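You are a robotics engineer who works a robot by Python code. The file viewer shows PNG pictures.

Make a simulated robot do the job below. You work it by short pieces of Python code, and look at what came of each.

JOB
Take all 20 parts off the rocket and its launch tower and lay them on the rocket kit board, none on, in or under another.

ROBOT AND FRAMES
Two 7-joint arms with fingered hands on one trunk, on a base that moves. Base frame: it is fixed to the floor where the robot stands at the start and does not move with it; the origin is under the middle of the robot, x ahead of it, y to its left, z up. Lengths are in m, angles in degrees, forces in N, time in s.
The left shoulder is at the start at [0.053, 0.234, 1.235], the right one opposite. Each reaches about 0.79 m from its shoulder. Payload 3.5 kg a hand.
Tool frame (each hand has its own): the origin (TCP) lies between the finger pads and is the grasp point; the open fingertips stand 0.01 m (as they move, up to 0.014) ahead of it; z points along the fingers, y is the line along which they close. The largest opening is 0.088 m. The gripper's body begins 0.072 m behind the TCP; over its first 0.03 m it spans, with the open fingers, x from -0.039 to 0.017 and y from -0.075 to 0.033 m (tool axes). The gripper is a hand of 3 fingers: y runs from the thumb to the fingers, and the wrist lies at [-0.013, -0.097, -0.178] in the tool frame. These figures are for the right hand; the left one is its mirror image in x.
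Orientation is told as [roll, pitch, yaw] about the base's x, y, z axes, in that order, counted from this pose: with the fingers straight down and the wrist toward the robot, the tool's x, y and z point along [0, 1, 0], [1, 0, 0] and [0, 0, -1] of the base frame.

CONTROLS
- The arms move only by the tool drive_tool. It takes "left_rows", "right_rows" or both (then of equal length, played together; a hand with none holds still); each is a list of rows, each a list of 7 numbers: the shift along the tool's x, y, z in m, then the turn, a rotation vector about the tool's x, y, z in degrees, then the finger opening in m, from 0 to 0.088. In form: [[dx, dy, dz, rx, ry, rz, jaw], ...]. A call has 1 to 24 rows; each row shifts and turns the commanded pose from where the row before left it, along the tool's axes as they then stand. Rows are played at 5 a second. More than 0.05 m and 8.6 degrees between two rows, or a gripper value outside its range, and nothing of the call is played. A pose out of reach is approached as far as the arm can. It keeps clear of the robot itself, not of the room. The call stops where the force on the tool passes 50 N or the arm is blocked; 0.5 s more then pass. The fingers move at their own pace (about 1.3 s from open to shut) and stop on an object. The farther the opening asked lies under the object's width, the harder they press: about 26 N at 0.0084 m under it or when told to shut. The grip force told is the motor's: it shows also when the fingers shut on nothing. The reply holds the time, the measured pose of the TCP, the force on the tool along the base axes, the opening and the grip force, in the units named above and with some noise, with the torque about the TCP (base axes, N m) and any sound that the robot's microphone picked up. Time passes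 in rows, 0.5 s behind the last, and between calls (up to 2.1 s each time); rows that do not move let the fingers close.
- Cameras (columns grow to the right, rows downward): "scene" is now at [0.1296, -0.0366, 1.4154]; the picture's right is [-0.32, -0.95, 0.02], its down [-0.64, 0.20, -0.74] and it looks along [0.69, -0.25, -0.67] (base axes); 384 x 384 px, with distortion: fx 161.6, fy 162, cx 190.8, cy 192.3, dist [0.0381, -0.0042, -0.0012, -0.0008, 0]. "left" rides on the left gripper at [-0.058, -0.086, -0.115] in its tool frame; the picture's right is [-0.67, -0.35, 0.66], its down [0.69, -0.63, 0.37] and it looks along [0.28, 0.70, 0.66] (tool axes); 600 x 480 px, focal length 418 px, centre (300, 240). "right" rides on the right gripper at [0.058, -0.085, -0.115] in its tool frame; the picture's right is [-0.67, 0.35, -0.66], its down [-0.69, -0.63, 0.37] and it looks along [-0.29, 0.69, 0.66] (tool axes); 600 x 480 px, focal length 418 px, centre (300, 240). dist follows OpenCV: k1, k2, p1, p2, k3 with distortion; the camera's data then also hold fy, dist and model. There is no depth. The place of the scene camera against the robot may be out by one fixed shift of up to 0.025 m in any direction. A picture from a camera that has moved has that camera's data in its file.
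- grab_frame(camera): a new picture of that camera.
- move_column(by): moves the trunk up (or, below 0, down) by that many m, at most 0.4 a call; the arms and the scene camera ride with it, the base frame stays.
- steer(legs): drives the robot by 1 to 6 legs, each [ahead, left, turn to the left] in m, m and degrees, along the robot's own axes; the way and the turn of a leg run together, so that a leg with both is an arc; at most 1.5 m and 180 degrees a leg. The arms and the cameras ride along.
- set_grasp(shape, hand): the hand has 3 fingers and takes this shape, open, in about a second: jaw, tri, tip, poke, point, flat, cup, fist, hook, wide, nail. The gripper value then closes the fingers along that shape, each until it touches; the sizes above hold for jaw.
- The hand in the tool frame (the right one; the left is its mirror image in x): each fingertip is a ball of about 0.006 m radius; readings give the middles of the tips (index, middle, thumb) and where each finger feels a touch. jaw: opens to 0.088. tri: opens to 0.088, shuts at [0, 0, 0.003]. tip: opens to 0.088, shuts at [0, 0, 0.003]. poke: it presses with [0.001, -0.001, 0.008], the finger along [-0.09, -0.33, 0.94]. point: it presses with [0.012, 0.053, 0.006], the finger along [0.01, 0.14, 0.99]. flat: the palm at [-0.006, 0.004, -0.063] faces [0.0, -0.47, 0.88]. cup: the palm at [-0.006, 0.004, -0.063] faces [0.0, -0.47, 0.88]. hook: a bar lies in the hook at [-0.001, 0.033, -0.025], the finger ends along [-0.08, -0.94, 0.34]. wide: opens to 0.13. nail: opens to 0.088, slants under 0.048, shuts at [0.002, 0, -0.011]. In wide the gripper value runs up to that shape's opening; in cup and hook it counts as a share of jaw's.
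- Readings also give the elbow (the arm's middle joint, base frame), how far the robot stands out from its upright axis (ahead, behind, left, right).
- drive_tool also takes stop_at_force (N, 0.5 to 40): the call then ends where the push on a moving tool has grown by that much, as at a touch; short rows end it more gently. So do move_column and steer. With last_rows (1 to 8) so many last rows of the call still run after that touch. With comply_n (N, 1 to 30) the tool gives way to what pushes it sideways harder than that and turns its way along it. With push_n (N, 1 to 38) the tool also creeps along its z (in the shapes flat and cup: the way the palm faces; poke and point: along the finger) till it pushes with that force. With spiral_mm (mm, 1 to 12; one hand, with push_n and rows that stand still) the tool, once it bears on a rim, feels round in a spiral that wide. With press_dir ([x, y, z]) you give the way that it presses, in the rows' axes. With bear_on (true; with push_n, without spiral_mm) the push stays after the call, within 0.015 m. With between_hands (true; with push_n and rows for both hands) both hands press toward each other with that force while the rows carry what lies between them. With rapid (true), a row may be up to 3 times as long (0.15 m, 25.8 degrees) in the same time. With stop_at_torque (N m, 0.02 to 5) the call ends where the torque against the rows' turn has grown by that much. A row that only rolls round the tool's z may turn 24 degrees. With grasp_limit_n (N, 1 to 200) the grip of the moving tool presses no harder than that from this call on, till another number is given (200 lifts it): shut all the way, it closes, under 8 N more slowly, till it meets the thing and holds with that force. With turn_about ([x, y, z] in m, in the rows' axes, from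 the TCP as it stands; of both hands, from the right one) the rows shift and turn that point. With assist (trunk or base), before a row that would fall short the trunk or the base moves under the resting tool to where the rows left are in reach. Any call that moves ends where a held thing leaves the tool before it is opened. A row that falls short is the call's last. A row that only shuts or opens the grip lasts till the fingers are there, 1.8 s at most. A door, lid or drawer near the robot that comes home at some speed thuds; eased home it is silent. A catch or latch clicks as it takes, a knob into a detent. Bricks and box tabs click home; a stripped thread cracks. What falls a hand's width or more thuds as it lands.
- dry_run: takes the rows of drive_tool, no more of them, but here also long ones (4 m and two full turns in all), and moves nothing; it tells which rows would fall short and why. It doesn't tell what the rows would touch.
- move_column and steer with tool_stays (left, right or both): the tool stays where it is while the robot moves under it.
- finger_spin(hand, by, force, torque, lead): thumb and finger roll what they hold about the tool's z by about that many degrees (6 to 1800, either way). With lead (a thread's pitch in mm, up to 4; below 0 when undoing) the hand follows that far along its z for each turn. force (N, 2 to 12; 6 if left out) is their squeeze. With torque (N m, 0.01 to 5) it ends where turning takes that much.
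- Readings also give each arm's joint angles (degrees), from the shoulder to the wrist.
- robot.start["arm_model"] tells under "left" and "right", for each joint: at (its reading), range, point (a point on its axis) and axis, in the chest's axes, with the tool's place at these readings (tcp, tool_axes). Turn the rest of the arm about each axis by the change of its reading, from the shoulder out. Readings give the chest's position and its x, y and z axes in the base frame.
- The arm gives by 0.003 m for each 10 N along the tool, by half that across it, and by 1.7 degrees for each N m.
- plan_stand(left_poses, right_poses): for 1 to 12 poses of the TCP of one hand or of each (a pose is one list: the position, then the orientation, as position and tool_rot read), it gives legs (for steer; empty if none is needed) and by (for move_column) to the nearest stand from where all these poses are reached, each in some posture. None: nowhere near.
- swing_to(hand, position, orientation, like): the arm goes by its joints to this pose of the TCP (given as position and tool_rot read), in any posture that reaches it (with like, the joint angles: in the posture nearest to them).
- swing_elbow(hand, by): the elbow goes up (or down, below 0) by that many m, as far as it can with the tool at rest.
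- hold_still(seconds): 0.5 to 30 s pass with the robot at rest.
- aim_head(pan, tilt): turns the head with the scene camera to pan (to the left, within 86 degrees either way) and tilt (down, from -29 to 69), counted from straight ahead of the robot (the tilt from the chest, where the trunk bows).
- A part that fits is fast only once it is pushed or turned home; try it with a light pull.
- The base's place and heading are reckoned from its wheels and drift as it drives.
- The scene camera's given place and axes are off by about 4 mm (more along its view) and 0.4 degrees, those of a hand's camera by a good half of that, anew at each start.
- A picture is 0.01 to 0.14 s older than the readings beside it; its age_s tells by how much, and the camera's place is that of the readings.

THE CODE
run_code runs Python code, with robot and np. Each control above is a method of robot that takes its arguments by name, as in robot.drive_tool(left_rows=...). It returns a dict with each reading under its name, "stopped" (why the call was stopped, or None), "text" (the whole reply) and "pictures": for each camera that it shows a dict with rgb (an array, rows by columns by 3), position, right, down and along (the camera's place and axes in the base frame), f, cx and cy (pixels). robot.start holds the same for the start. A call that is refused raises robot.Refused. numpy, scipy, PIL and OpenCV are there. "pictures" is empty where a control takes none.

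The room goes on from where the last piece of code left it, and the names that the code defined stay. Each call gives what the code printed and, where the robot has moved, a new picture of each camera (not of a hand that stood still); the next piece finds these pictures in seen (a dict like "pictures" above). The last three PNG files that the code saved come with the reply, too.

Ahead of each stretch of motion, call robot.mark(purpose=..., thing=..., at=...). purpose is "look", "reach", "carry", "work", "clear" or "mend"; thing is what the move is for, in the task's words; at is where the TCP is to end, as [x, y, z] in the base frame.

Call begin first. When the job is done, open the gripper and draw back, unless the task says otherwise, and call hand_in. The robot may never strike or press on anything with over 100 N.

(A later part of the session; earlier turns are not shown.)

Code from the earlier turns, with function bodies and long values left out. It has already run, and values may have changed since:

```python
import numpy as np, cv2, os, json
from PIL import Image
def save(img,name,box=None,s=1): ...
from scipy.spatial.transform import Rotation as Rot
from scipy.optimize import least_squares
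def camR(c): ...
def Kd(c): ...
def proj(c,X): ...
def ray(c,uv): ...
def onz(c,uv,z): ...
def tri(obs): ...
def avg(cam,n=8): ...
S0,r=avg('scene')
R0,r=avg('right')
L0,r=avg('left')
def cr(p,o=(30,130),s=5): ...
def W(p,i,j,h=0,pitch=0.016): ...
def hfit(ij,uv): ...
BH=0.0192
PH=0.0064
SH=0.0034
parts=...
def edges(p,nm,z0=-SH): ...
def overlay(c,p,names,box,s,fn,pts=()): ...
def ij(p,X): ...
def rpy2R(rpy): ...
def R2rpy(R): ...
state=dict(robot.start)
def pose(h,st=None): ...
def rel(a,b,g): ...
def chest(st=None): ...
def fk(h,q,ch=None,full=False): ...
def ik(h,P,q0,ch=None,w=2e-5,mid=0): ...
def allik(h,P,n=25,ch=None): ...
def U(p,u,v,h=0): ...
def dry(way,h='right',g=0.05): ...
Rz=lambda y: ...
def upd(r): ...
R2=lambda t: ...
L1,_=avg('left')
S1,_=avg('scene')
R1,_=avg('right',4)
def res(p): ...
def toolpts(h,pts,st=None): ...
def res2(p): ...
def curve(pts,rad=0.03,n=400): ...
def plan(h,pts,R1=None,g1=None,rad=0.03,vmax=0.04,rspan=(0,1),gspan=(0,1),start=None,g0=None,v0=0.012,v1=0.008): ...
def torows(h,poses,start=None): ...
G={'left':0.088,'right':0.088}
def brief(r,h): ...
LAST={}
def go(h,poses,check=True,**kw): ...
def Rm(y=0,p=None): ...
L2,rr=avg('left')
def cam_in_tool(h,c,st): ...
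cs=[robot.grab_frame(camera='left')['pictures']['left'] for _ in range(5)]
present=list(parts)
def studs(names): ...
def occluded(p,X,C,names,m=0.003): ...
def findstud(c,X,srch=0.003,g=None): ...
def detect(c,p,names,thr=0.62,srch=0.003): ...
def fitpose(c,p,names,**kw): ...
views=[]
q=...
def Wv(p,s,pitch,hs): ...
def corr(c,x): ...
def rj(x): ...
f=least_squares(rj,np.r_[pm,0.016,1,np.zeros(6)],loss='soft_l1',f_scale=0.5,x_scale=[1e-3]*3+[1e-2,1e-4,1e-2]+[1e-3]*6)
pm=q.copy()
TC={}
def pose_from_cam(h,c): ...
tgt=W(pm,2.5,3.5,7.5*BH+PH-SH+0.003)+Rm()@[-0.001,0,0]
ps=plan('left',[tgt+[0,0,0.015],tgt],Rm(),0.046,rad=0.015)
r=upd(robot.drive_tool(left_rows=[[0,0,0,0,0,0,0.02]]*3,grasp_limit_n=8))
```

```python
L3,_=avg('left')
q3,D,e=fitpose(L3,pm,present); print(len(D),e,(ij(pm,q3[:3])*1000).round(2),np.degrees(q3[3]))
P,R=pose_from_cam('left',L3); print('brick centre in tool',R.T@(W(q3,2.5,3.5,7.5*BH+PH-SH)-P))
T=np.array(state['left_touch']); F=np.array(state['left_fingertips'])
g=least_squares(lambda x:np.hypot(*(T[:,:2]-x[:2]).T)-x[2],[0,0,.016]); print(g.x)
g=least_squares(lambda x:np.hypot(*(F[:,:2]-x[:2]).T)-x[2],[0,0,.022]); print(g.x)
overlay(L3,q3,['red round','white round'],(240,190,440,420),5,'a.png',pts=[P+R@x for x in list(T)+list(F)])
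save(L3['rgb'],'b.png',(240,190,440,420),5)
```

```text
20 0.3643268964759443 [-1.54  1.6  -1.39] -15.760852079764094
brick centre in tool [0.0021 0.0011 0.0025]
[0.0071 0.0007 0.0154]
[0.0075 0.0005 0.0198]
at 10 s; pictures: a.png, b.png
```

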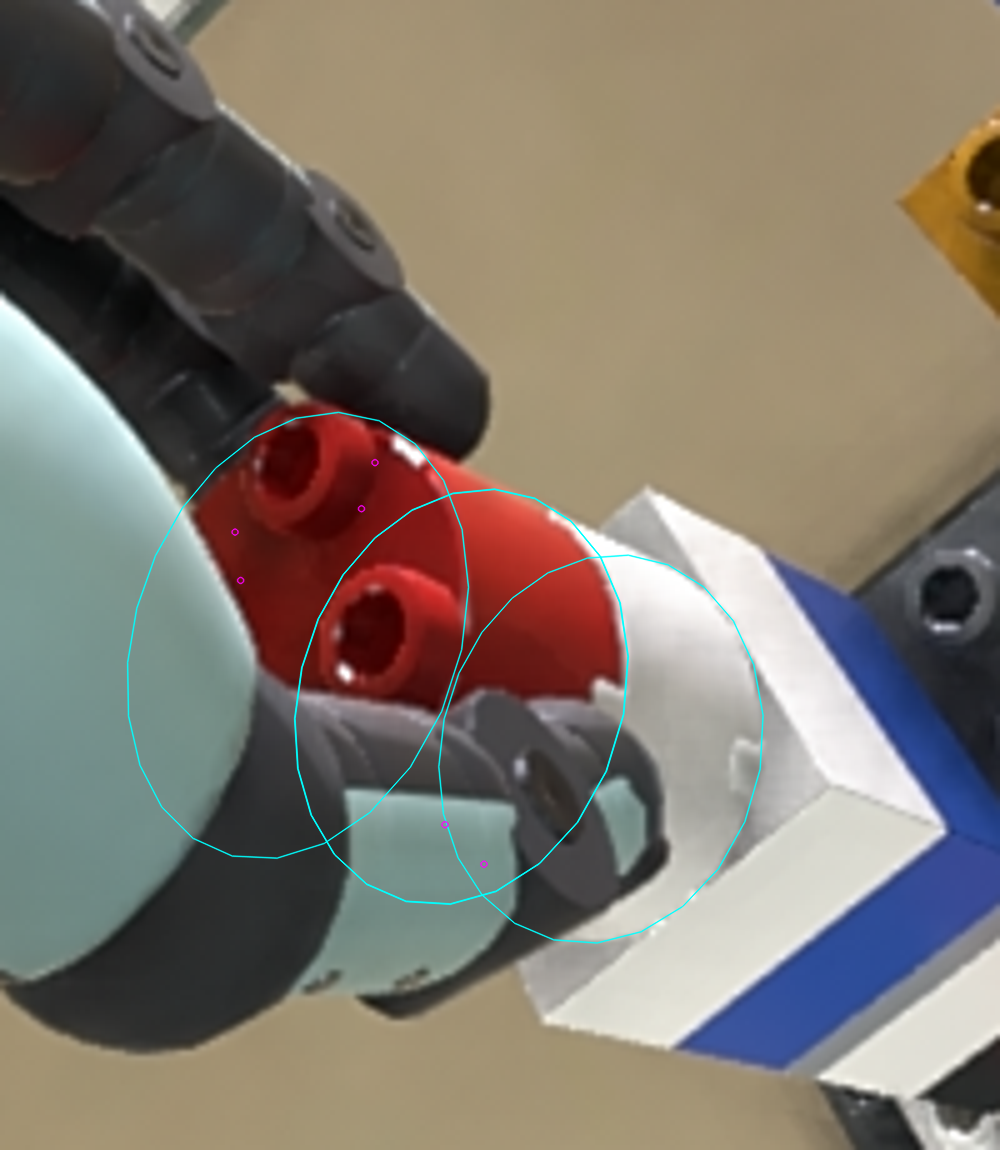

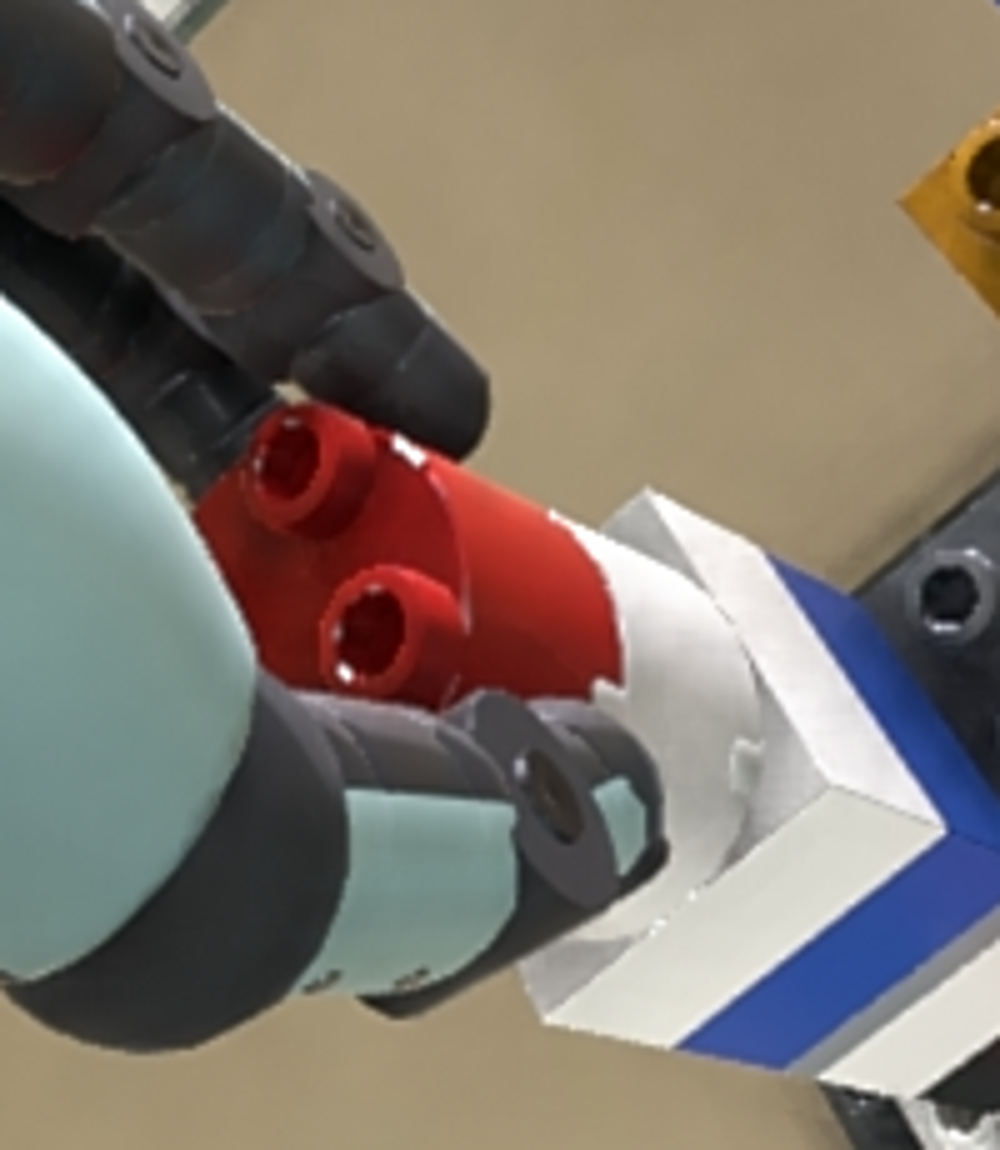

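```python
views.append((L3,D))
tipobs=[(L1,(-0.0046,0.0494,0.0024),cr((260,176),(220,170),3.5)),(L1,(0.0086,0.0503,0.0027),cr((188,252),(220,170),3.5)),(L3,(-0.005,0.0159,0.0039),cr((422,398),(240,190),5))]
def rj(x,usetips=True):
    cs=[(corr(c,x[4:10]),D) for c,D in views]
    o=[np.concatenate([proj(cc,W(x[:4],*s))[0]-uv for s,uv in D]) for cc,D in cs]
    P,R=pose_from_cam('left',L3); b=R.T@(W(x[:4],2.5,3.5,7.5*BH+PH-SH)-P)
    o.append((b[:2]-[0.0073,0.0006])/0.0005*.3)
    if usetips:
        for c,t,uv in tipobs:
            P,R=pose_from_cam('left',c); o.append((proj(corr(c,x[4:10]),P+R@t)[0]-uv)*.3)
    return np.concatenate(o+[x[4:7]/0.005*.3,x[7:10]/0.004*.3])
for ut in (False,True):
    f=least_squares(rj,np.r_[pm,np.zeros(6)],args=(ut,),loss='soft_l1',f_scale=0.5,x_scale=[1e-3]*3+[1e-2]+[1e-3]*6)
    n=np.cumsum([0]+[2*len(D) for c,D in views])
    print((ij(pm,f.x[:3])*1000).round(2),np.degrees(f.x[3]),np.degrees(f.x[4:7]),'tool shift',TC['left'][1]@f.x[7:]*1000,[np.median(np.abs(f.fun[n[k]:n[k+1]])).round(2) for k in range(3)],f.fun[n[-1]:].round(1))
    P,R=pose_from_cam('left',L3); print(R.T@(W(f.x[:4],2.5,3.5,7.5*BH+PH-SH)-P))
print([(s,np.round(proj(L3,W(q3,*s))[0]-uv,1)) for s,uv in views[2][1]])
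```

```text
[-6.71  1.19 -6.06] -15.548369242961721 [-0.1522 -0.4861 -0.0173] tool shift [ 4.0581 -0.5922  5.4208] [np.float64(0.26), np.float64(1.36), np.float64(0.63)] [-0.  -0.  -0.2 -0.5 -0.   0.1  0.4  0.3]
[0.0072 0.0006 0.0071]
[-6.98  1.   -0.88] -15.54219903918021 [-0.1575 -0.4964 -0.0221] tool shift [ 4.2957 -0.7959  0.2323] [np.float64(0.26), np.float64(1.34), np.float64(0.62)] [ 0.1 -0.1 -0.3  0.   0.  -0.6  0.2  0.9 -0.2 -0.5 -0.  -0.2  0.3  0.1]
[0.0075 0.0004 0.0019]
[((0, 2, 0.0), array([-0.4,  0.7])), ((4, 1, 0.0), array([-0.1,  0.3])), ((4, 2, 0.0), array([-0.3, -0.5])), ((5, 2, 0.0), array([-0.6,  0. ])), ((5, 3, 0.0), array([-0.8,  0.1])), ((6, 3, 0.0), array([-0.8, -0.4])), ((4, 3, 0.0192), array([-0.7,  0.5])), ((2, 2, 0.0192), array([-0.2,  0.4])), ((3, 2, 0.0192), array([-0.4,  0.1])), ((4, 3, 0.0832), array([-0.2,  0.4])), ((4, 4, 0.0832), array([-0.1,  0.8])), ((5, 3, 0.0832), array([0. , 0.4])), ((5, 4, 0.0832), array([0. , 0.2])), ((6, 3, 0.0832), array([ 0.1, -0.3])), ((3, 3, 0.15999999999999998), array([0.7, 0.2])), ((3, 4, 0.15999999999999998), array([ 0.5, -0.2])), ((6, 3, 0.128), array([ 0.4, -0.7])), ((6, 4, 0.128), array([ 0.1, -0.4])), ((7, 3, 0.1472), array([ 0.3, -0.8])), ((7, 4, 0.1472), array([ 0.5, -0.1]))]
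at 10 s; pictures: none, as the robot has not moved
```

```python
def W6(p,s):
    X=W(p,*s)-p[:3]; c,s_=np.cos(p[3]),np.sin(p[3])
    return p[:3]+Rot.from_rotvec(p[4]*np.array([s_,-c,0])+p[5]*np.array([c,s_,0])).apply(X)
def fit6(c,D,p):
    f=least_squares(lambda q:np.concatenate([proj(c,W6(q,s))[0]-uv for s,uv in D]),np.r_[p[:4],0,0],loss='soft_l1',f_scale=0.5,x_scale=[1e-3]*3+[1e-2]*3)
    return f.x,np.median(np.abs(f.fun))
for c,D_ in views:
    x,e=fit6(c,D_,pm); print((ij(pm,x[:3])*1000).round(2),np.degrees(x[3:]).round(2),round(e,2),'top',(ij(pm,W6(x,(2.5,3.5,.147)))*1000).round(2))
# background consistency
sift=cv2.SIFT_create()
def feats(c):
    g=cv2.cvtColor(c['rgb'],cv2.COLOR_RGB2GRAY); m=np.zeros_like(g); m[:135,:500]=255
    return sift.detectAndCompute(g,m)
def matches(a,b):
    (ka,da),(kb,db)=feats(a),feats(b); M=cv2.BFMatcher().knnMatch(da,db,k=2)
    return [(ka[m.queryIdx].pt,kb[m.trainIdx].pt) for m,n in M if m.distance<0.6*n.distance]
for a,b in ((L1,L2),(L2,L3)):
    M=matches(a,b); E=np.array([np.r_[tri([(a,u),(b,v)])[1][1],ij(pm,tri([(a,u),(b,v)])[0])] for u,v in M]); print(len(M),np.median(E,0))
```

```text
[ 0.24  0.48 -0.24] [-15.54   0.01  -0.2 ] 0.08 top [-32.27   0.53 146.64]
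[ 0.21 -0.03 -0.05] [-15.52  -0.03  -0.12] 0.11 top [-32.09   0.1  146.89]
[-1.16  1.49 -1.47] [-16.11  -0.1   -0.23] 0.16 top [-33.76   2.15 145.4 ]
43 [23.1    -0.1     0.0633 -0.012   0.3458]
280 [ 0.3    -0.6    -0.027   0.3756  0.1025]
at 10 s; pictures: none, as the robot has not moved
```

```python
S3,_=avg('scene',12)
def shift(a,b,box):
    A=cv2.cvtColor(a['rgb'],cv2.COLOR_RGB2GRAY).astype(np.float32); B=cv2.cvtColor(b['rgb'],cv2.COLOR_RGB2GRAY).astype(np.float32)
    x0,y0,x1,y1=box; w=np.array([[1,0,x0],[0,1,y0]],np.float32)
    cc,w=cv2.findTransformECC(A[y0:y1,x0:x1],B,w,cv2.MOTION_TRANSLATION,(3,100,1e-6),None,1)
    return (w[:,2]-[x0,y0]).round(2),round(cc,3)
for nm,b in [('plate FR',(208,216,224,230)),('plate FL',(172,210,186,225)),('board FR',(295,238,338,265)),('board FL',(76,208,110,228)),('table leg',(240,250,310,290))]: print(nm,shift(S1,S3,b))
DT={'left':np.array([0.0052,-0.0006,0.0003]),'right':np.zeros(3)}
for c,t,uv in tipobs:
    P,R=pose_from_cam('left',c); c2=dict(c); c2['position']=c['position']+R@DT['left']; print(proj(c2,P+R@t)[0]-uv)
```

```text
plate FR (array([-0.24, -0.15]), 0.994)
plate FL (array([-0.03, -0.41]), 0.992)
board FR (array([-0.17,  0.12]), 0.997)
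board FL (array([0.18, 0.1 ]), 0.995)
table leg (array([-0.08,  0.12]), 0.993)
[-3.3385  0.052 ]
[-2.2923 -2.1529]
[-1.3747  2.7943]
at 10 s; pictures: none, as the robot has not moved
```

```python
pm=q3.copy()
# carry the camera offset into the model pose
P,R=pose_from_cam('left',L3); pm[:3]+=R@DT['left']; pm[2]=0.8200
print(pm,np.degrees(pm[3]))
def Rr(roll,y=0,p=None): return rpy2R([roll,0,np.degrees((pm if p is None else p)[3])+y])
for nm,P_ in [('yellow t5',(U(pm,0.048,0,0.121),Rr(85))),('yellow t30',(U(pm,0.048,0,0.121),Rr(60))),('rocket t45',(U(pm,-0.032,0,0.09),Rr(45))),('low t45',(U(pm,0.048,0,0.01),Rr(45)))]:
    print(nm, dry([(P_[0]+[0,-0.1,0.05],P_[1]),P_],'right'))
    for q in allik('right',P_,n=16): print('  ',q.round(0),ij(pm,fk('right',q,full=True)[2][3]))
```

```text
[ 0.5856 -0.3873  0.82   -0.2751] -15.760852079764094
yellow t5 every row is in reach
   [ 29.  40. -53.  99.  61.   4.  67.] [ 0.4421 -0.2771  0.1826]
   [ 16.  26. -32.  98.  95. -19.  30.] [ 0.3939 -0.33    0.1303]
   [ 48.  48. -80.  99.  88.  29.  44.] [ 0.4546 -0.2131  0.2539]
yellow t30 every row is in reach
   [  25.   33.  -37.  110. -155.   42. -116.] [ 0.4179 -0.2894  0.1596]
   [ 28.  37. -43. 110.  43. -38.  92.] [ 0.4324 -0.2753  0.1768]
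   [  89.   46. -122.  110.  -27.  -46. -141.] [ 0.3967 -0.1286  0.4135]
   [  80.   50. -110.  111.  136.   39.    4.] [ 0.4254 -0.1444  0.3812]
rocket t45 right hand would fall short: row 2 (row 2: joint 5 at its end (1 is at the shoulder); short by 0.092 m and 0.0 degrees; another posture of the arm reaches the last pose; with assist the robot looks for a place from which the rows are in reach)
   [ 32.  18. -44. 102.  34. -62.  95.] [ 0.3347 -0.2556  0.1476]
   [  96.   28. -121.  103.  162.   48.   -8.] [ 0.2951 -0.1046  0.4201]
   [ 105.   21. -132.  102.    3.  -50. -145.] [ 0.2508 -0.1074  0.4528]
low t45 right hand would fall short: row 2 (row 2: joint 5 at its end (1 is at the shoulder); short by 0.01 m and 0.0 degrees; another posture of the arm reaches the last pose; with assist the robot looks for a place from which the rows are in reach)
   [  18.   19.  -33.   96. -164.   48. -139.] [ 0.358  -0.3243  0.1199]
   [  75.   38. -114.   98.  147.   41.  -13.] [ 0.3803 -0.133   0.3323]
   [ 21.  23. -38.  97.  38. -45.  73.] [ 0.3746 -0.3106  0.1301]
at 10 s; pictures: scene
```

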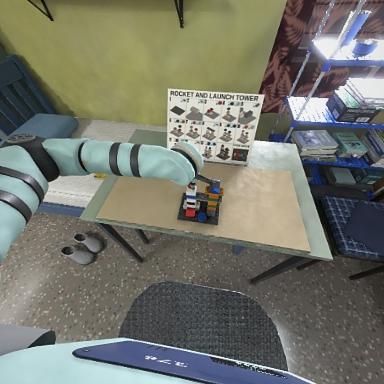

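```python
def dry2(wl,wr,gl=0.04,gr=0.04):
    a=pose('left'); L=[]
    for b in wl: L.append(rel(a,b,gl)); a=b
    a=pose('right'); Rw=[]
    for b in wr: Rw.append(rel(a,b,gr)); a=b
    return [l for l in robot.dry_run(left_rows=L,right_rows=Rw)['text'].split('\n') if 'fingertips' not in l]
for sig,tau,yw in [(0,5,0),(0,20,0),(0,30,0),(0,45,0),(20,30,0),(30,45,0),(45,45,0),(0,10,-90),(0,30,-90),(0,45,-90)]:
    Pl=(U(pm,0.048,0,0.138),Rr(-sig,yw)); Pr=(U(pm,0.048,0,0.119),Rr(90-tau))
    print(sig,tau,yw,dry2([(Pl[0]+[0,0,0.06],Pl[1]),Pl,Pl],[(U(pm,0.2,0,0.2),Pr[1]),(U(pm,0.15,0,0.15),Pr[1]),Pr]))
```

```text
0 5 0 ['every row is in reach']
0 20 0 ['every row is in reach']
0 30 0 ['every row is in reach']
0 45 0 ['right hand would fall short: row 3 (row 3: joint 5 at its end (1 is at the shoulder); short by 0.025 m and 0.0 degrees; another posture of the arm reaches the last pose; with assist the robot looks for a place from which the rows are in reach)']
20 30 0 ['every row is in reach']
30 45 0 ['right hand would fall short: row 3 (row 3: joint 5 at its end (1 is at the shoulder); short by 0.025 m and 0.0 degrees; another posture of the arm reaches the last pose; with assist the robot looks for a place from which the rows are in reach)']
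45 45 0 ['right hand would fall short: row 3 (row 3: joint 5 at its end (1 is at the shoulder); short by 0.025 m and 0.0 degrees; another posture of the arm reaches the last pose; with assist the robot looks for a place from which the rows are in reach)']
0 10 -90 ['every row is in reach']
0 30 -90 ['every row is in reach']
0 45 -90 ['right hand would fall short: row 3 (row 3: joint 5 at its end (1 is at the shoulder); short by 0.026 m and 0.0 degrees; another posture of the arm reaches the last pose; with assist the robot looks for a place from which the rows are in reach)']
at 10 s; pictures: scene
```

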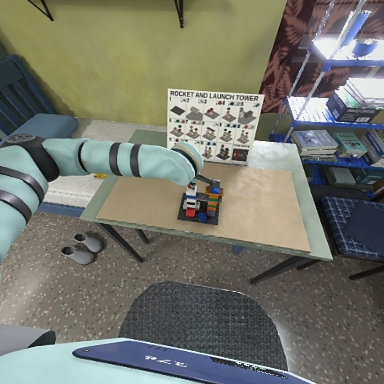

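```python
def drawhand(c,h,ps,box,s,fn):
    P,R=ps; m=-1 if h=='left' else 1
    im=Image.fromarray(c['rgb']).crop(box); im=np.array(im.resize((int(im.width*s),int(im.height*s)),Image.BICUBIC))
    T=lambda x:tuple(np.round(((proj(c,P+R@(np.array(x)*[m,1,1]))[0]+.5-box[:2])*s-.5)*16).astype(int))
    def bx(lo,hi,col):
        for a in range(8):
            for k in range(3):
                if not a>>k&1:
                    A=[hi[j] if a>>j&1 else lo[j] for j in range(3)]; B=list(A); B[k]=hi[k]; cv2.line(im,T(A),T(B),col,1,cv2.LINE_AA,4)
    bx([-.039,-.075,-.102],[.017,.033,-.072],(255,255,0))
    for x in [(0,0,0),(-.013,-.097,-.178),(.058,-.085,-.115),(.005,.049,.002),(-.009,.05,.003),(0,-.05,.001),(-.006,.004,-.063)]: cv2.circle(im,T(x),64,(255,0,255),2,cv2.LINE_AA,4)
    Image.fromarray(im).save(fn)
drawhand(S0,'right',pose('right',robot.start),(270,70,384,184),9,'a.png')
drawhand(S3,'left',pose('left'),(140,110,240,210),10,'b.png')
drawhand(S1,'left',(np.array([0.5769,-0.453,1.1261]),rpy2R([0.1,0.1,-14.8])),(170,15,310,175),7,'c.png')
```

```text
at 10 s; pictures: a.png, b.png, c.png
```

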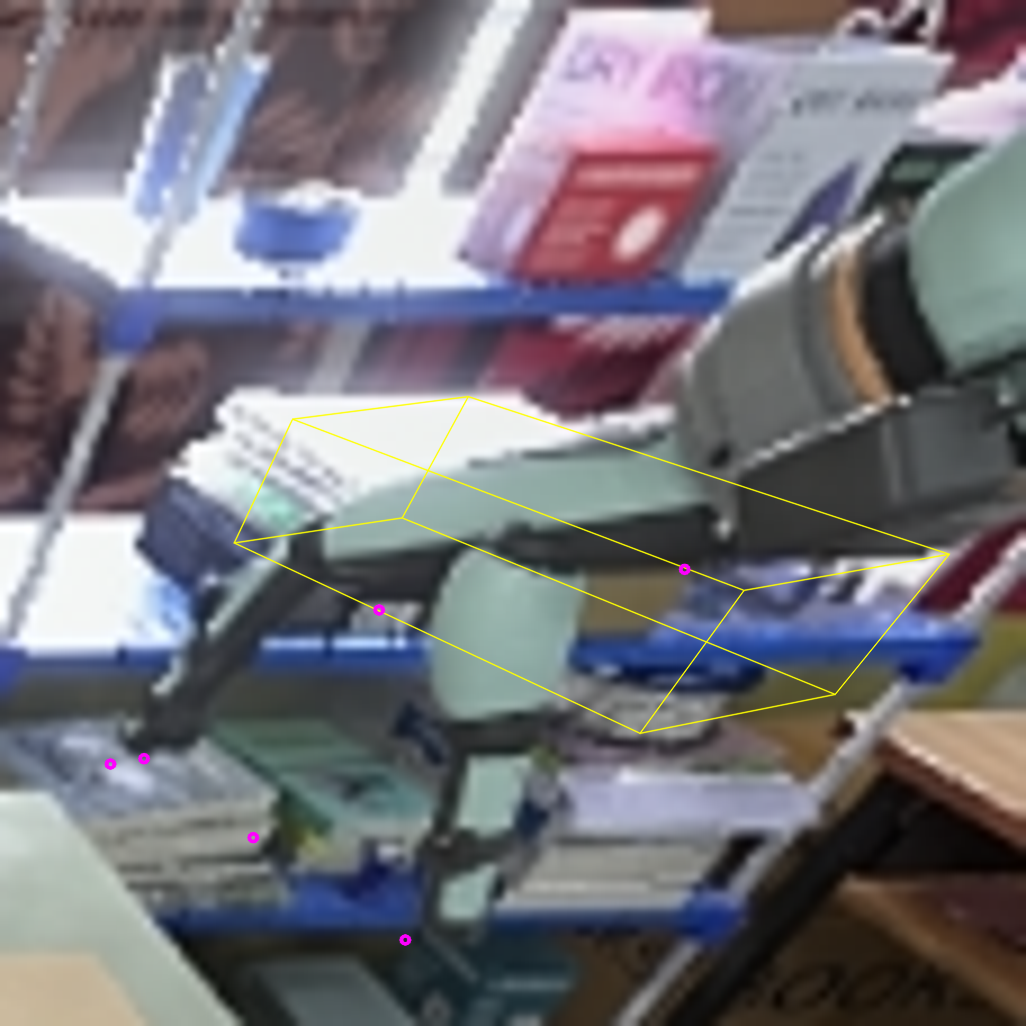

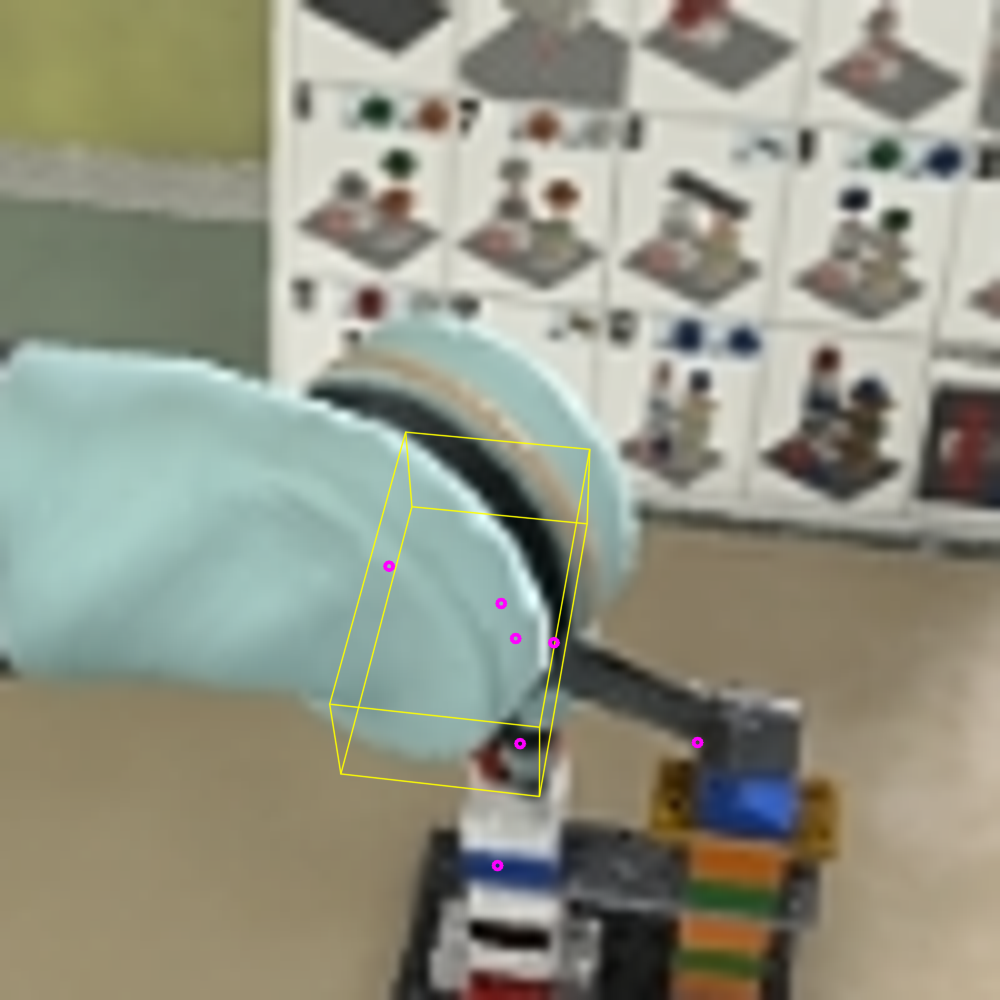

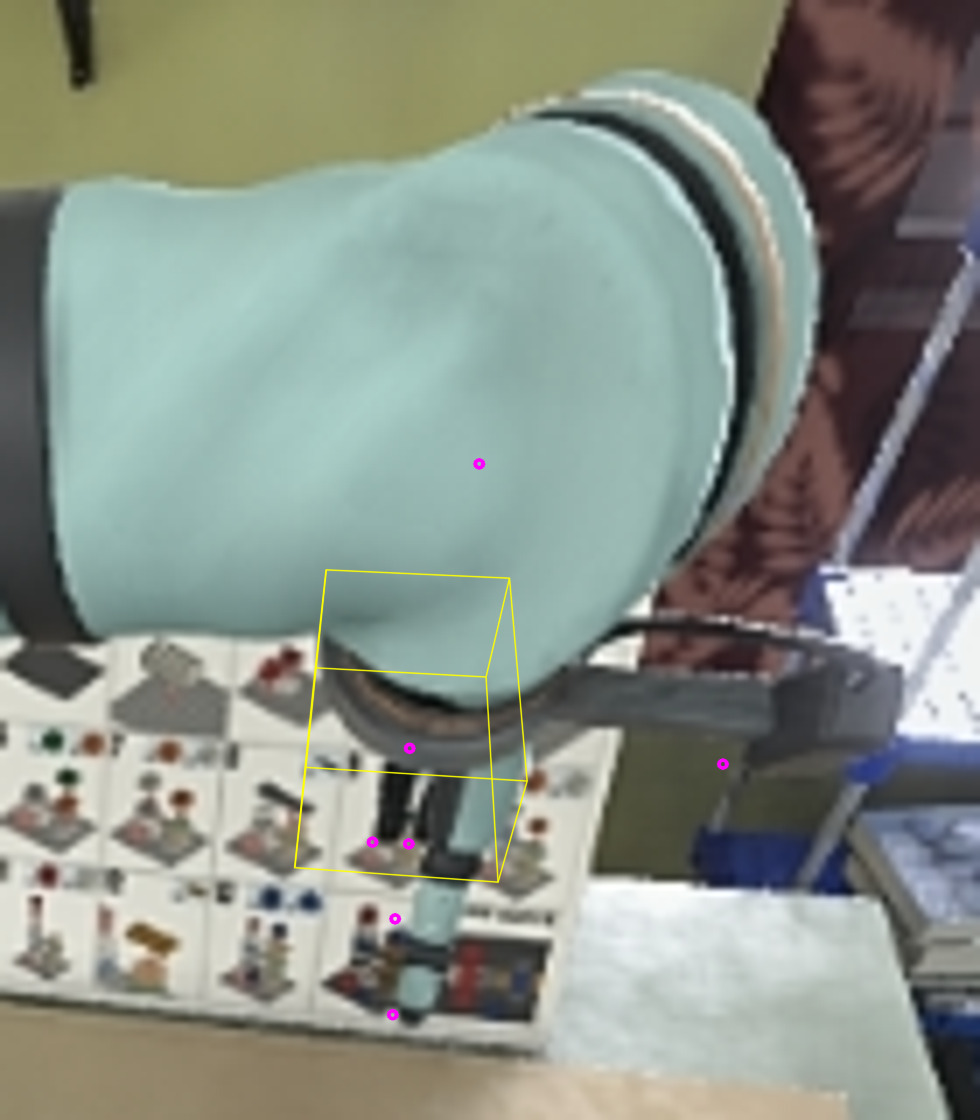

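```python
Lm=L0['rgb']; Rm_=np.ascontiguousarray(R1['rgb'][:,::-1])
def grid(img,box,s,step=10):
    im=Image.fromarray(img).crop(box); im=np.array(im.resize((int(im.width*s),int(im.height*s)),Image.BICUBIC)); return im
a=np.hstack([grid(Lm,(230,170,330,270),6),grid(Rm_,(230,170,330,270),6)]); Image.fromarray(a).save('a.png')
a=np.hstack([grid(Lm,(285,360,435,480),4),grid(Rm_,(285,360,435,480),4)]); Image.fromarray(a).save('b.png')
a=np.hstack([grid(Lm,(100,130,250,330),4),grid(Rm_,(100,130,250,330),4)]); Image.fromarray(a).save('c.png')
TC['right']=cam_in_tool('right',R0,robot.start); print(TC)
```

```text
{'left': (array([-0.0589, -0.0856, -0.1139]), array([[-0.6689,  0.6872,  0.2836],
       [-0.3498, -0.6275,  0.6956],
       [ 0.6559,  0.3661,  0.6601]])), 'right': (array([ 0.0574, -0.0846, -0.1141]), array([[-0.6694, -0.6854, -0.2866],
       [ 0.3468, -0.6294,  0.6954],
       [-0.657 ,  0.3661,  0.659 ]]))}
at 10 s; pictures: a.png, b.png, c.png
```

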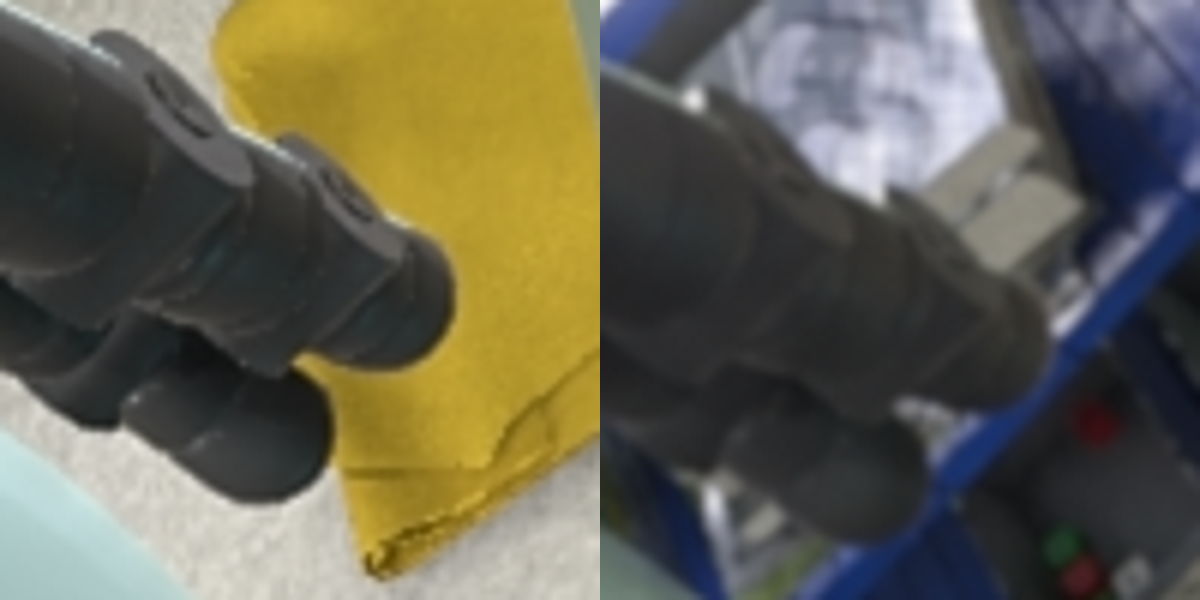

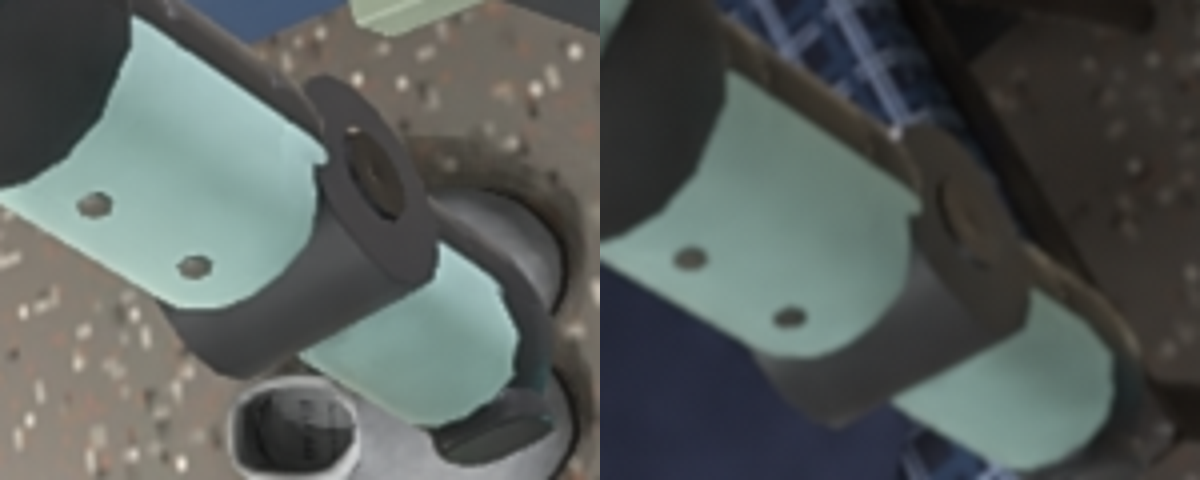

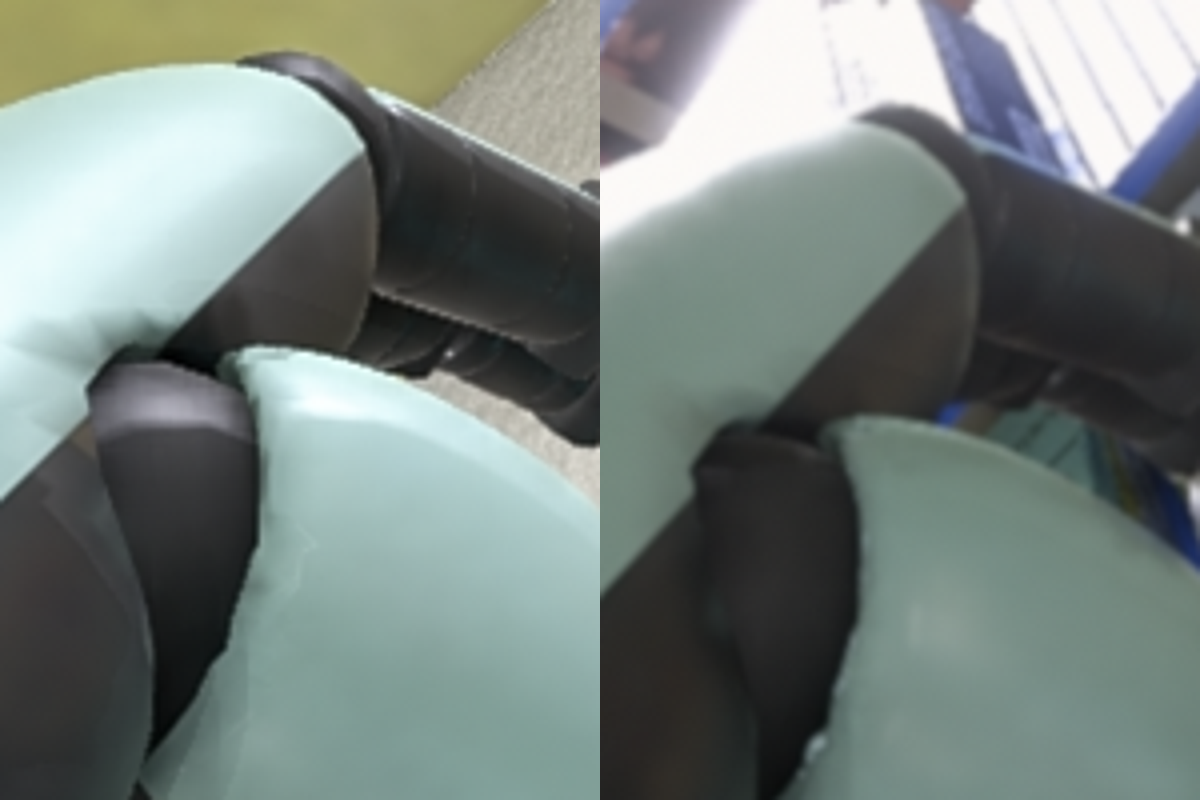

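```python
DT['right']=np.array([-0.0013,0.0002,-0.0004])
def cc(h,c):
    c=dict(c); P,R=pose_from_cam(h,c); c['position']=c['position']+R@DT[h]; return c
def caps(g):
    y=g/2+0.006
    C=[]
    for x,xb in((0.005,0.006),(-0.009,-0.013)):
        k=(x*.5+xb*.5,0.5*(y+0.02)+0.004+max(0,0.05-y)*0.25,-0.032)
        C+=[('fing',(x,y,0.003),k,0.0068),('fing',k,(xb,0.02,-0.07),0.009)]
    k=(0.004,-0.5*(y+0.045)-0.003,-0.035)
    C+=[('thumb',(0,-y,0.002),k,0.0075),('thumb',k,(0.007,-0.042,-0.085),0.013)]
    for x in(0.004,-0.011,-0.026): C.append(('palm',(x,0.018,-0.08),(x,-0.07,-0.125),0.013))
    C+=[('wrist',(-0.013,-0.08,-0.15),(-0.013,-0.097,-0.178),0.036),('wrist',(-0.013,-0.105,-0.195),(-0.013,-0.125,-0.23),0.052),
        ('cam',(0.064,-0.093,-0.123),(0.068,-0.099,-0.129),0.019),('cam',(0.02,-0.088,-0.145),(0.06,-0.095,-0.13),0.01)]
    return C
def spheres(h,P,R,g):
    m=np.array([-1 if h=='left' else 1,1,1]); N=[];X=[];Rd=[]
    for nm,a,b,r in caps(g):
        a,b=np.array(a)*m,np.array(b)*m; n=max(2,int(np.linalg.norm(b-a)/0.004)+1)
        for t in np.linspace(0,1,n): N.append(nm);X.append(P+R@(a+(b-a)*t));Rd.append(r)
    return np.array(N),np.array(X),np.array(Rd)
def handdist(pl,pr):
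    Nl,Xl,rl=spheres('left',*pl); Nr,Xr,rr=spheres('right',*pr)
    D=np.linalg.norm(Xl[:,None]-Xr[None],axis=2)-rl[:,None]-rr[None]; o={}
    for a in np.unique(Nl):
        for b in np.unique(Nr):
            d=D[Nl==a][:,Nr==b].min()
            if d<0.02: o[f'L{a}-R{b}']=round(float(d)*1000,1)
    return o
BOARD=-0.010
def partdist(h,ps,names,p=None,lim=0.01):
    p=pm if p is None else p
    N,X,r=spheres(h,*ps); Y=np.array([ij(p,x) for x in X]); o={}
    for nm in list(names)+['base','board']:
        if nm=='board': d=Y[:,2]-BOARD-r
        else:
            i0,i1,j0,j1,zb,hh,k=parts[nm] if nm!='base' else (0,9,0,7,-PH,PH,'b')
            lo=np.array([(i0-5)*.016,(j0-4)*.016,zb-SH]); hi=np.array([(i1-4)*.016,(j1-3)*.016,zb+hh-SH])
            d=np.linalg.norm(np.maximum(0,np.maximum(lo-Y,Y-hi)),axis=1)-r
            d2=np.linalg.norm(np.maximum(0,np.maximum(lo+[.003,.003,0]-Y,Y-hi+[.003,.003,-SH])),axis=1)-r; d=np.minimum(d,d2)
        if d.min()<lim: o[nm]=(str(N[d.argmin()]),round(float(d.min())*1000,1))
    return o
for tau in (5,10,20,30):
    pr=(U(pm,0.048+0.008,0,0.1086),Rr(90-tau),0.03)
    print(tau,'slope',handdist((U(pm,0.043,0,0.137),Rr(0),0.048),pr),'yellow',handdist((U(pm,0.029,0,0.1244),Rr(0),0.03),pr))
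    print('   ',partdist('right',(pr[0],pr[1],0.05),present))
print(partdist('left',(U(pm,0.029,0,0.1244),Rr(0),0.048),present,lim=0.03))
pre=(U(pm,0.13,0,0.125),Rr(80))
sol=allik('right',pre,n=20)
for q in sol: print(q.round(0),ij(pm,fk('right',q,full=True)[2][3]))
q1,e=ik('right',pre,[28,45,-50,100,60,-5,65]); print(q1,e)
q0=np.array(state['right_joint angles'])
for t in np.linspace(0,1,9):
    P,R,pts=fk('right',q0+(q1-q0)*t,full=True); print(ij(pm,P),ij(pm,pts[3]),R2rpy(R).round(0))
```

```text
5 slope {'Lfing-Rfing': 9.4, 'Lthumb-Rthumb': 15.1} yellow {'Lfing-Rfing': 6.7, 'Lthumb-Rthumb': 13.6}
    {'green4': ('fing', 8.2), 'orange5': ('thumb', 7.5), 'yellow plate': ('fing', 9.0)}
10 slope {'Lfing-Rfing': 9.5, 'Lthumb-Rthumb': 15.3} yellow {'Lfing-Rfing': 6.4, 'Lthumb-Rthumb': 13.8}
    {'green4': ('fing', 8.2), 'orange5': ('thumb', 7.5), 'yellow plate': ('fing', 9.1)}
20 slope {'Lfing-Rfing': 9.2, 'Lthumb-Rthumb': 15.2} yellow {'Lfing-Rfing': 6.1, 'Lthumb-Rthumb': 14.0}
    {'green4': ('fing', 8.2), 'orange5': ('thumb', 7.5), 'yellow plate': ('fing', 9.2)}
30 slope {'Lcam-Rcam': 1.2, 'Lfing-Rfing': 8.1, 'Lthumb-Rthumb': 14.4} yellow {'Lcam-Rcam': 4.5, 'Lfing-Rfing': 6.0, 'Lthumb-Rthumb': 14.3}
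    {'green4': ('fing', 8.2), 'orange5': ('thumb', 7.5), 'yellow plate': ('fing', 9.2)}
{'red round': ('fing', 28.6), 'green4': ('fing', 18.7), 'orange5': ('thumb', 7.4), 'yellow plate': ('thumb', 6.5), 'blue slope': ('thumb', 7.0)}
[   8.   -5.   12.  102. -134.   78.  172.] [ 0.2608 -0.3767  0.0981]
[  13.   37.  -26.  102.  -88.   26. -165.] [ 0.4481 -0.3471  0.1541]
[ 93. -23. 147. 102. 112. 150.  63.] [ 0.1043 -0.172   0.3322]
[  52.   62.  -87.  104.  -87.  -30. -107.] [ 0.5024 -0.2279  0.3087]
[ 35.  58. -62. 103.  58.  14.  75.] [ 0.506  -0.272   0.2548]
[  93.  -23.  147.  102.   56. -150.    7.] [ 0.1043 -0.172   0.3321]
[ 10.  30. -19. 102. 100. -35.  32.] [ 0.4213 -0.3603  0.1345]
[ 33.8425  57.4312 -61.2469 103.3537  56.312   12.8243  77.0586] 1.6374476804048995e-05
[ 0.4501 -0.079   0.3795] [ 0.5456 -0.4512  0.5432] [  0.  -0. -15.]
[ 0.3667 -0.0611  0.355 ] [ 0.5584 -0.4117  0.5227] [ 36.  18. -32.]
[ 0.3074 -0.0372  0.3515] [ 0.5664 -0.3752  0.4953] [ 66.  52. -38.]
[ 0.2752 -0.0055  0.3423] [ 0.5693 -0.3431  0.462 ] [-161.   81.   70.]
[0.2573 0.0233 0.3103] [ 0.5671 -0.3163  0.4239] [-100.   38.  109.]
[0.2371 0.0364 0.2589] [ 0.5595 -0.2956  0.3824] [-76.  -7. 102.]
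[0.2064 0.0307 0.2048] [ 0.5467 -0.2816  0.3388] [-34. -45.  71.]
[0.1683 0.0151 0.1611] [ 0.5286 -0.2744  0.2949] [ 42. -41.   7.]
[ 0.13  -0.     0.125] [ 0.5056 -0.2741  0.2522] [ 80.   0. -16.]
at 10 s; pictures: none, as the robot has not moved
```

```python
seq=[(0.15,0.13,10),(0.056,0.109,10),(0.056,0.089,10),(0.056,0.07,10),(0.12,0.15,10),(-0.024,0.128,15),(-0.024,0.109,20),(-0.024,0.089,30),(0.0,0.077,40),(0.056,0.064,15),(0.056,0.045,15),(0.056,0.025,20),(0.056,0.01,35),(-0.024,0.045,20),(-0.024,0.026,25),(-0.008,0.01,40)]
way=[(U(pm,u,0,h),Rr(90-t)) for u,h,t in seq]
print(dry(way,'right'))
for k in range(6,len(way)): 
    t=dry(way[:k+1],'right'); print(seq[k],t[:170])
q=np.array([20,40,-35,103,70,-10,60.])
for s,w in zip(seq,way):
    q,e=ik('right',w,q,w=3e-5,mid=2e-3); print(s,q.round(0),round(e,4))
```

```text
every row is in reach
(-0.024, 0.109, 20) every row is in reach
(-0.024, 0.089, 30) every row is in reach
(0.0, 0.077, 40) every row is in reach
(0.056, 0.064, 15) every row is in reach
(0.056, 0.045, 15) every row is in reach
(0.056, 0.025, 20) every row is in reach
(0.056, 0.01, 35) every row is in reach
(-0.024, 0.045, 20) every row is in reach
(-0.024, 0.026, 25) every row is in reach
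(-0.008, 0.01, 40) every row is in reach
(0.15, 0.13, 10) [ 10.  35. -19. 103. 106. -33.  29.] 0.0001
(0.056, 0.109, 10) [ 14.  22. -26.  99.  85. -29.  37.] 0.0
(0.056, 0.089, 10) [ 13.  21. -26.  95.  91. -28.  28.] 0.0
(0.056, 0.07, 10) [ 12.  19. -25.  91.  97. -29.  20.] 0.0
(0.12, 0.15, 10) [ 12.  32. -20. 106.  93. -33.  42.] 0.0
(-0.024, 0.128, 15) [ 16.   7. -26. 100.  56. -39.  58.] 0.0
(-0.024, 0.109, 20) [ 17.   9. -29.  99.  51. -40.  62.] 0.0
(-0.024, 0.089, 30) [ 19.  10. -31. 100.  42. -48.  70.] 0.0
(0.0, 0.077, 40) [ 21.  13. -32. 103.  39. -57.  75.] 0.0
(0.056, 0.064, 15) [ 11.  14. -20.  93.  84. -37.  29.] 0.0001
(0.056, 0.045, 15) [ 11.  14. -22.  89.  90. -34.  21.] 0.0
(0.056, 0.025, 20) [ 12.  16. -24.  88.  83. -32.  24.] 0.0
(0.056, 0.01, 35) [ 12.  12. -22.  93.  56. -44.  44.] 0.0
(-0.024, 0.045, 20) [ 16.   8. -29.  87.  61. -29.  42.] 0.0
(-0.024, 0.026, 25) [ 17.   8. -31.  86.  54. -30.  47.] 0.0
(-0.008, 0.01, 40) [ 17.   7. -30.  91.  37. -45.  60.] 0.0
at 10 s; pictures: scene
```

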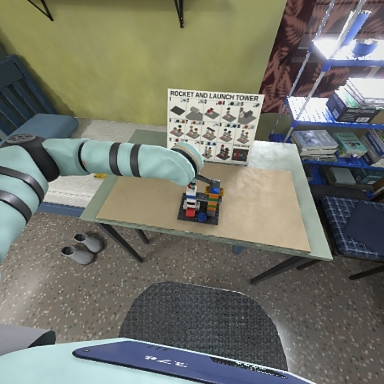

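```python
def hold(h,n,last=None,g=None):
    P,R=last[:2] if last else pose(h); return [(P,R,(last[2] if last else G[h]) if g is None else g)]*n
def check(pl,pr,lim=0.004,skipL=(),skipR=()):
    bad=[]
    for k,(a,b) in enumerate(zip(pl,pr)):
        a=(a[0],a[1],max(a[2],0.03)); b=(b[0],b[1],max(b[2],0.03))
        d={n:v for n,v in handdist(a,b).items() if v<lim*1000}
        d.update({'L:'+n:v for n,v in partdist('left',a,[x for x in present if x not in skipL],lim=lim).items()})
        d.update({'R:'+n:v for n,v in partdist('right',b,[x for x in present if x not in skipR],lim=lim).items()})
        if d: bad.append((k,d))
    return bad
def pad(pl,pr,endalign=False):
    n=max(len(pl),len(pr))
    f=lambda h,p:(hold(h,n-len(p))+p if endalign or not p else p+[p[-1]]*(n-len(p)))
    return f('left',pl),f('right',pr)
def go2(pl,pr,**kw):
    pl,pr=pad(pl,pr); L=torows('left',pl); Rw=torows('right',pr); assert len(L)<=24,len(L)
    t=robot.dry_run(left_rows=L,right_rows=Rw)['text']; assert t.startswith('every'),t
    r=upd(robot.drive_tool(left_rows=L,right_rows=Rw,**kw)); G['left']=L[-1][6]; G['right']=Rw[-1][6]; LAST['left']=pl[-1]; LAST['right']=pr[-1]
    brief(r,'left'); brief(r,'right'); return r
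def brief(r,h):
    P,R=pose(h,r); e=R2rpy(R); e[2]-=np.degrees(pm[3])
    s=f"{h[0].upper()} t={r['time']} uvh={(ij(pm,P)*1000).round(1)} rpy={e.round(1)} F={r.get(h+'_mean force',r[h+'_force'])} M={r[h+'_moment']} gap={r[h+'_finger_gap']} grip={r[h+'_grasp_force']}"
    if r.get(h+'_touch') is not None: s+=f" touch={(np.array(r[h+'_touch'],float)*1000).round(1).tolist() if all(x is not None for x in r[h+'_touch']) else r[h+'_touch']}"
    extra=[l for l in r['text'].split('\n') if not any(l.startswith(k) for k in('time','left','right','trunk','robot x','stands','chest','head'))]
    print(s,*extra, '' if r['stopped'] is None else 'STOPPED '+str(r['stopped']))
P,R=pose('left')
op=[(P,R,0.05)]*2
tl=U(pm,0.043,0,0.172)
pl=op+plan('left',[P+[0,0,0.05],tl+[0,0,0.026],tl],Rr(0),0.052,rad=0.025,g0=0.05,vmax=0.025)
tr=U(pm,0.106,0,0.1174)
pr=plan('right',[U(pm,0.2,-0.005,0.145),tr],Rr(80),0.056,rad=0.08,rspan=(0,0.85),vmax=0.045)
print(len(pl),len(pr)); a,b=pad(pl,pr); print(check(a,b))
robot.mark(purpose='reach',thing='blue slope on the launch tower, and the tower to steady it',at=list(U(pm,0.043,0,0.137)))
r=go2(pl,pr,grasp_limit_n=200); print(r['right_joint angles'])
```

```text
9 15
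[]
L t=13.9 uvh=[ 44.9   0.1 170.6] rpy=[-0.1 -0.1  0.3] F=[0.5, 0.3, -0.1] M=[0.0, 0.0, -0.01] gap=0.0515 grip=0.0 
R t=13.9 uvh=[106.8   2.  119.5] rpy=[80.   0.   0.1] F=[0.3, -0.1, -0.1] M=[0.03, -0.01, 0.05] gap=0.0554 grip=0.0 
[19.9, 42.7, -39.1, 102.8, -79.2, 11.6, -161.0]
at 14 s; pictures: scene, right, left
```

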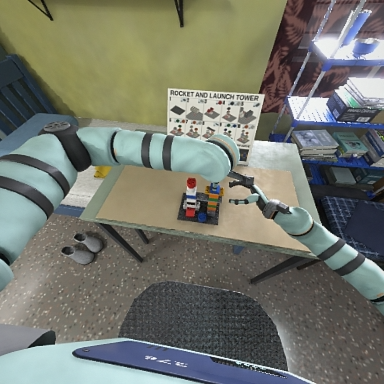

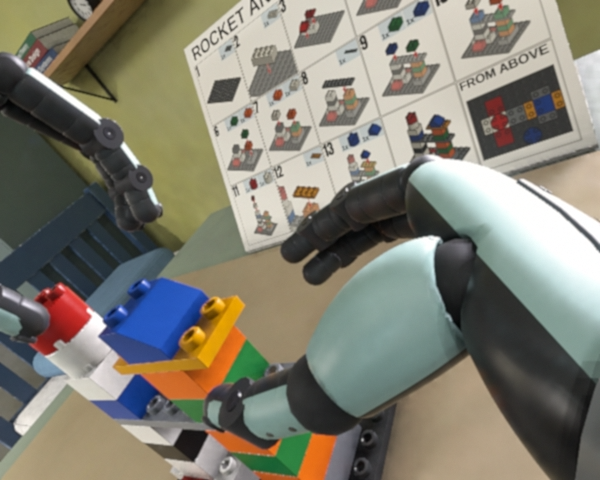

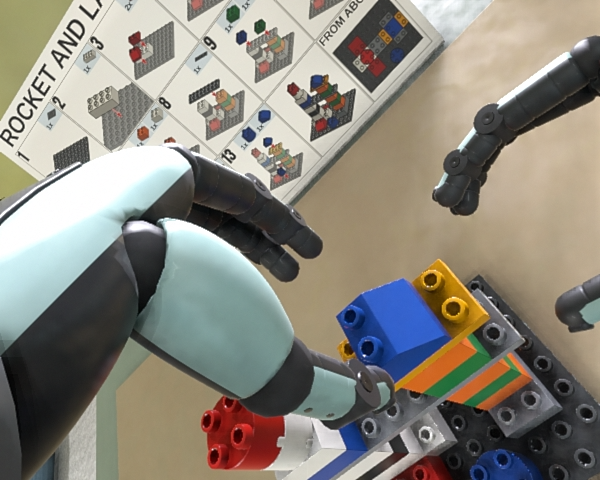

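```python
L4,_=avg('left',4); R4,_=avg('right',4)
Lc=cc('left',L4); Rc=cc('right',R4)
q4,D,e=fitpose(Lc,pm,present); print(len(D),e,(ij(pm,q4[:3])*1000).round(2),np.degrees(q4[3]))
for h,c in(('left',L4),('right',R4)): print(h,(ij(pm,pose_from_cam(h,c)[0])*1000).round(1))
def tips(h,c): 
    P,R=pose_from_cam(h,c); return [P+R@np.array(x) for x in state[h+'_fingertips']]
overlay(Lc,q4,['blue slope','yellow plate','orange5'],(300,130,600,480),3,'a.png',pts=tips('right',R4)+tips('left',L4))
overlay(Rc,q4,['blue slope','yellow plate','orange5','red round'],(0,150,350,480),3,'b.png',pts=tips('right',R4)+tips('left',L4))
```

```text
18 0.24128678333312337 [ 1.56  1.7  -1.14] -15.998619562594305
left [ 44.2   2.5 171.1]
right [108.8   3.4 120.8]
at 14 s; pictures: a.png, b.png
```

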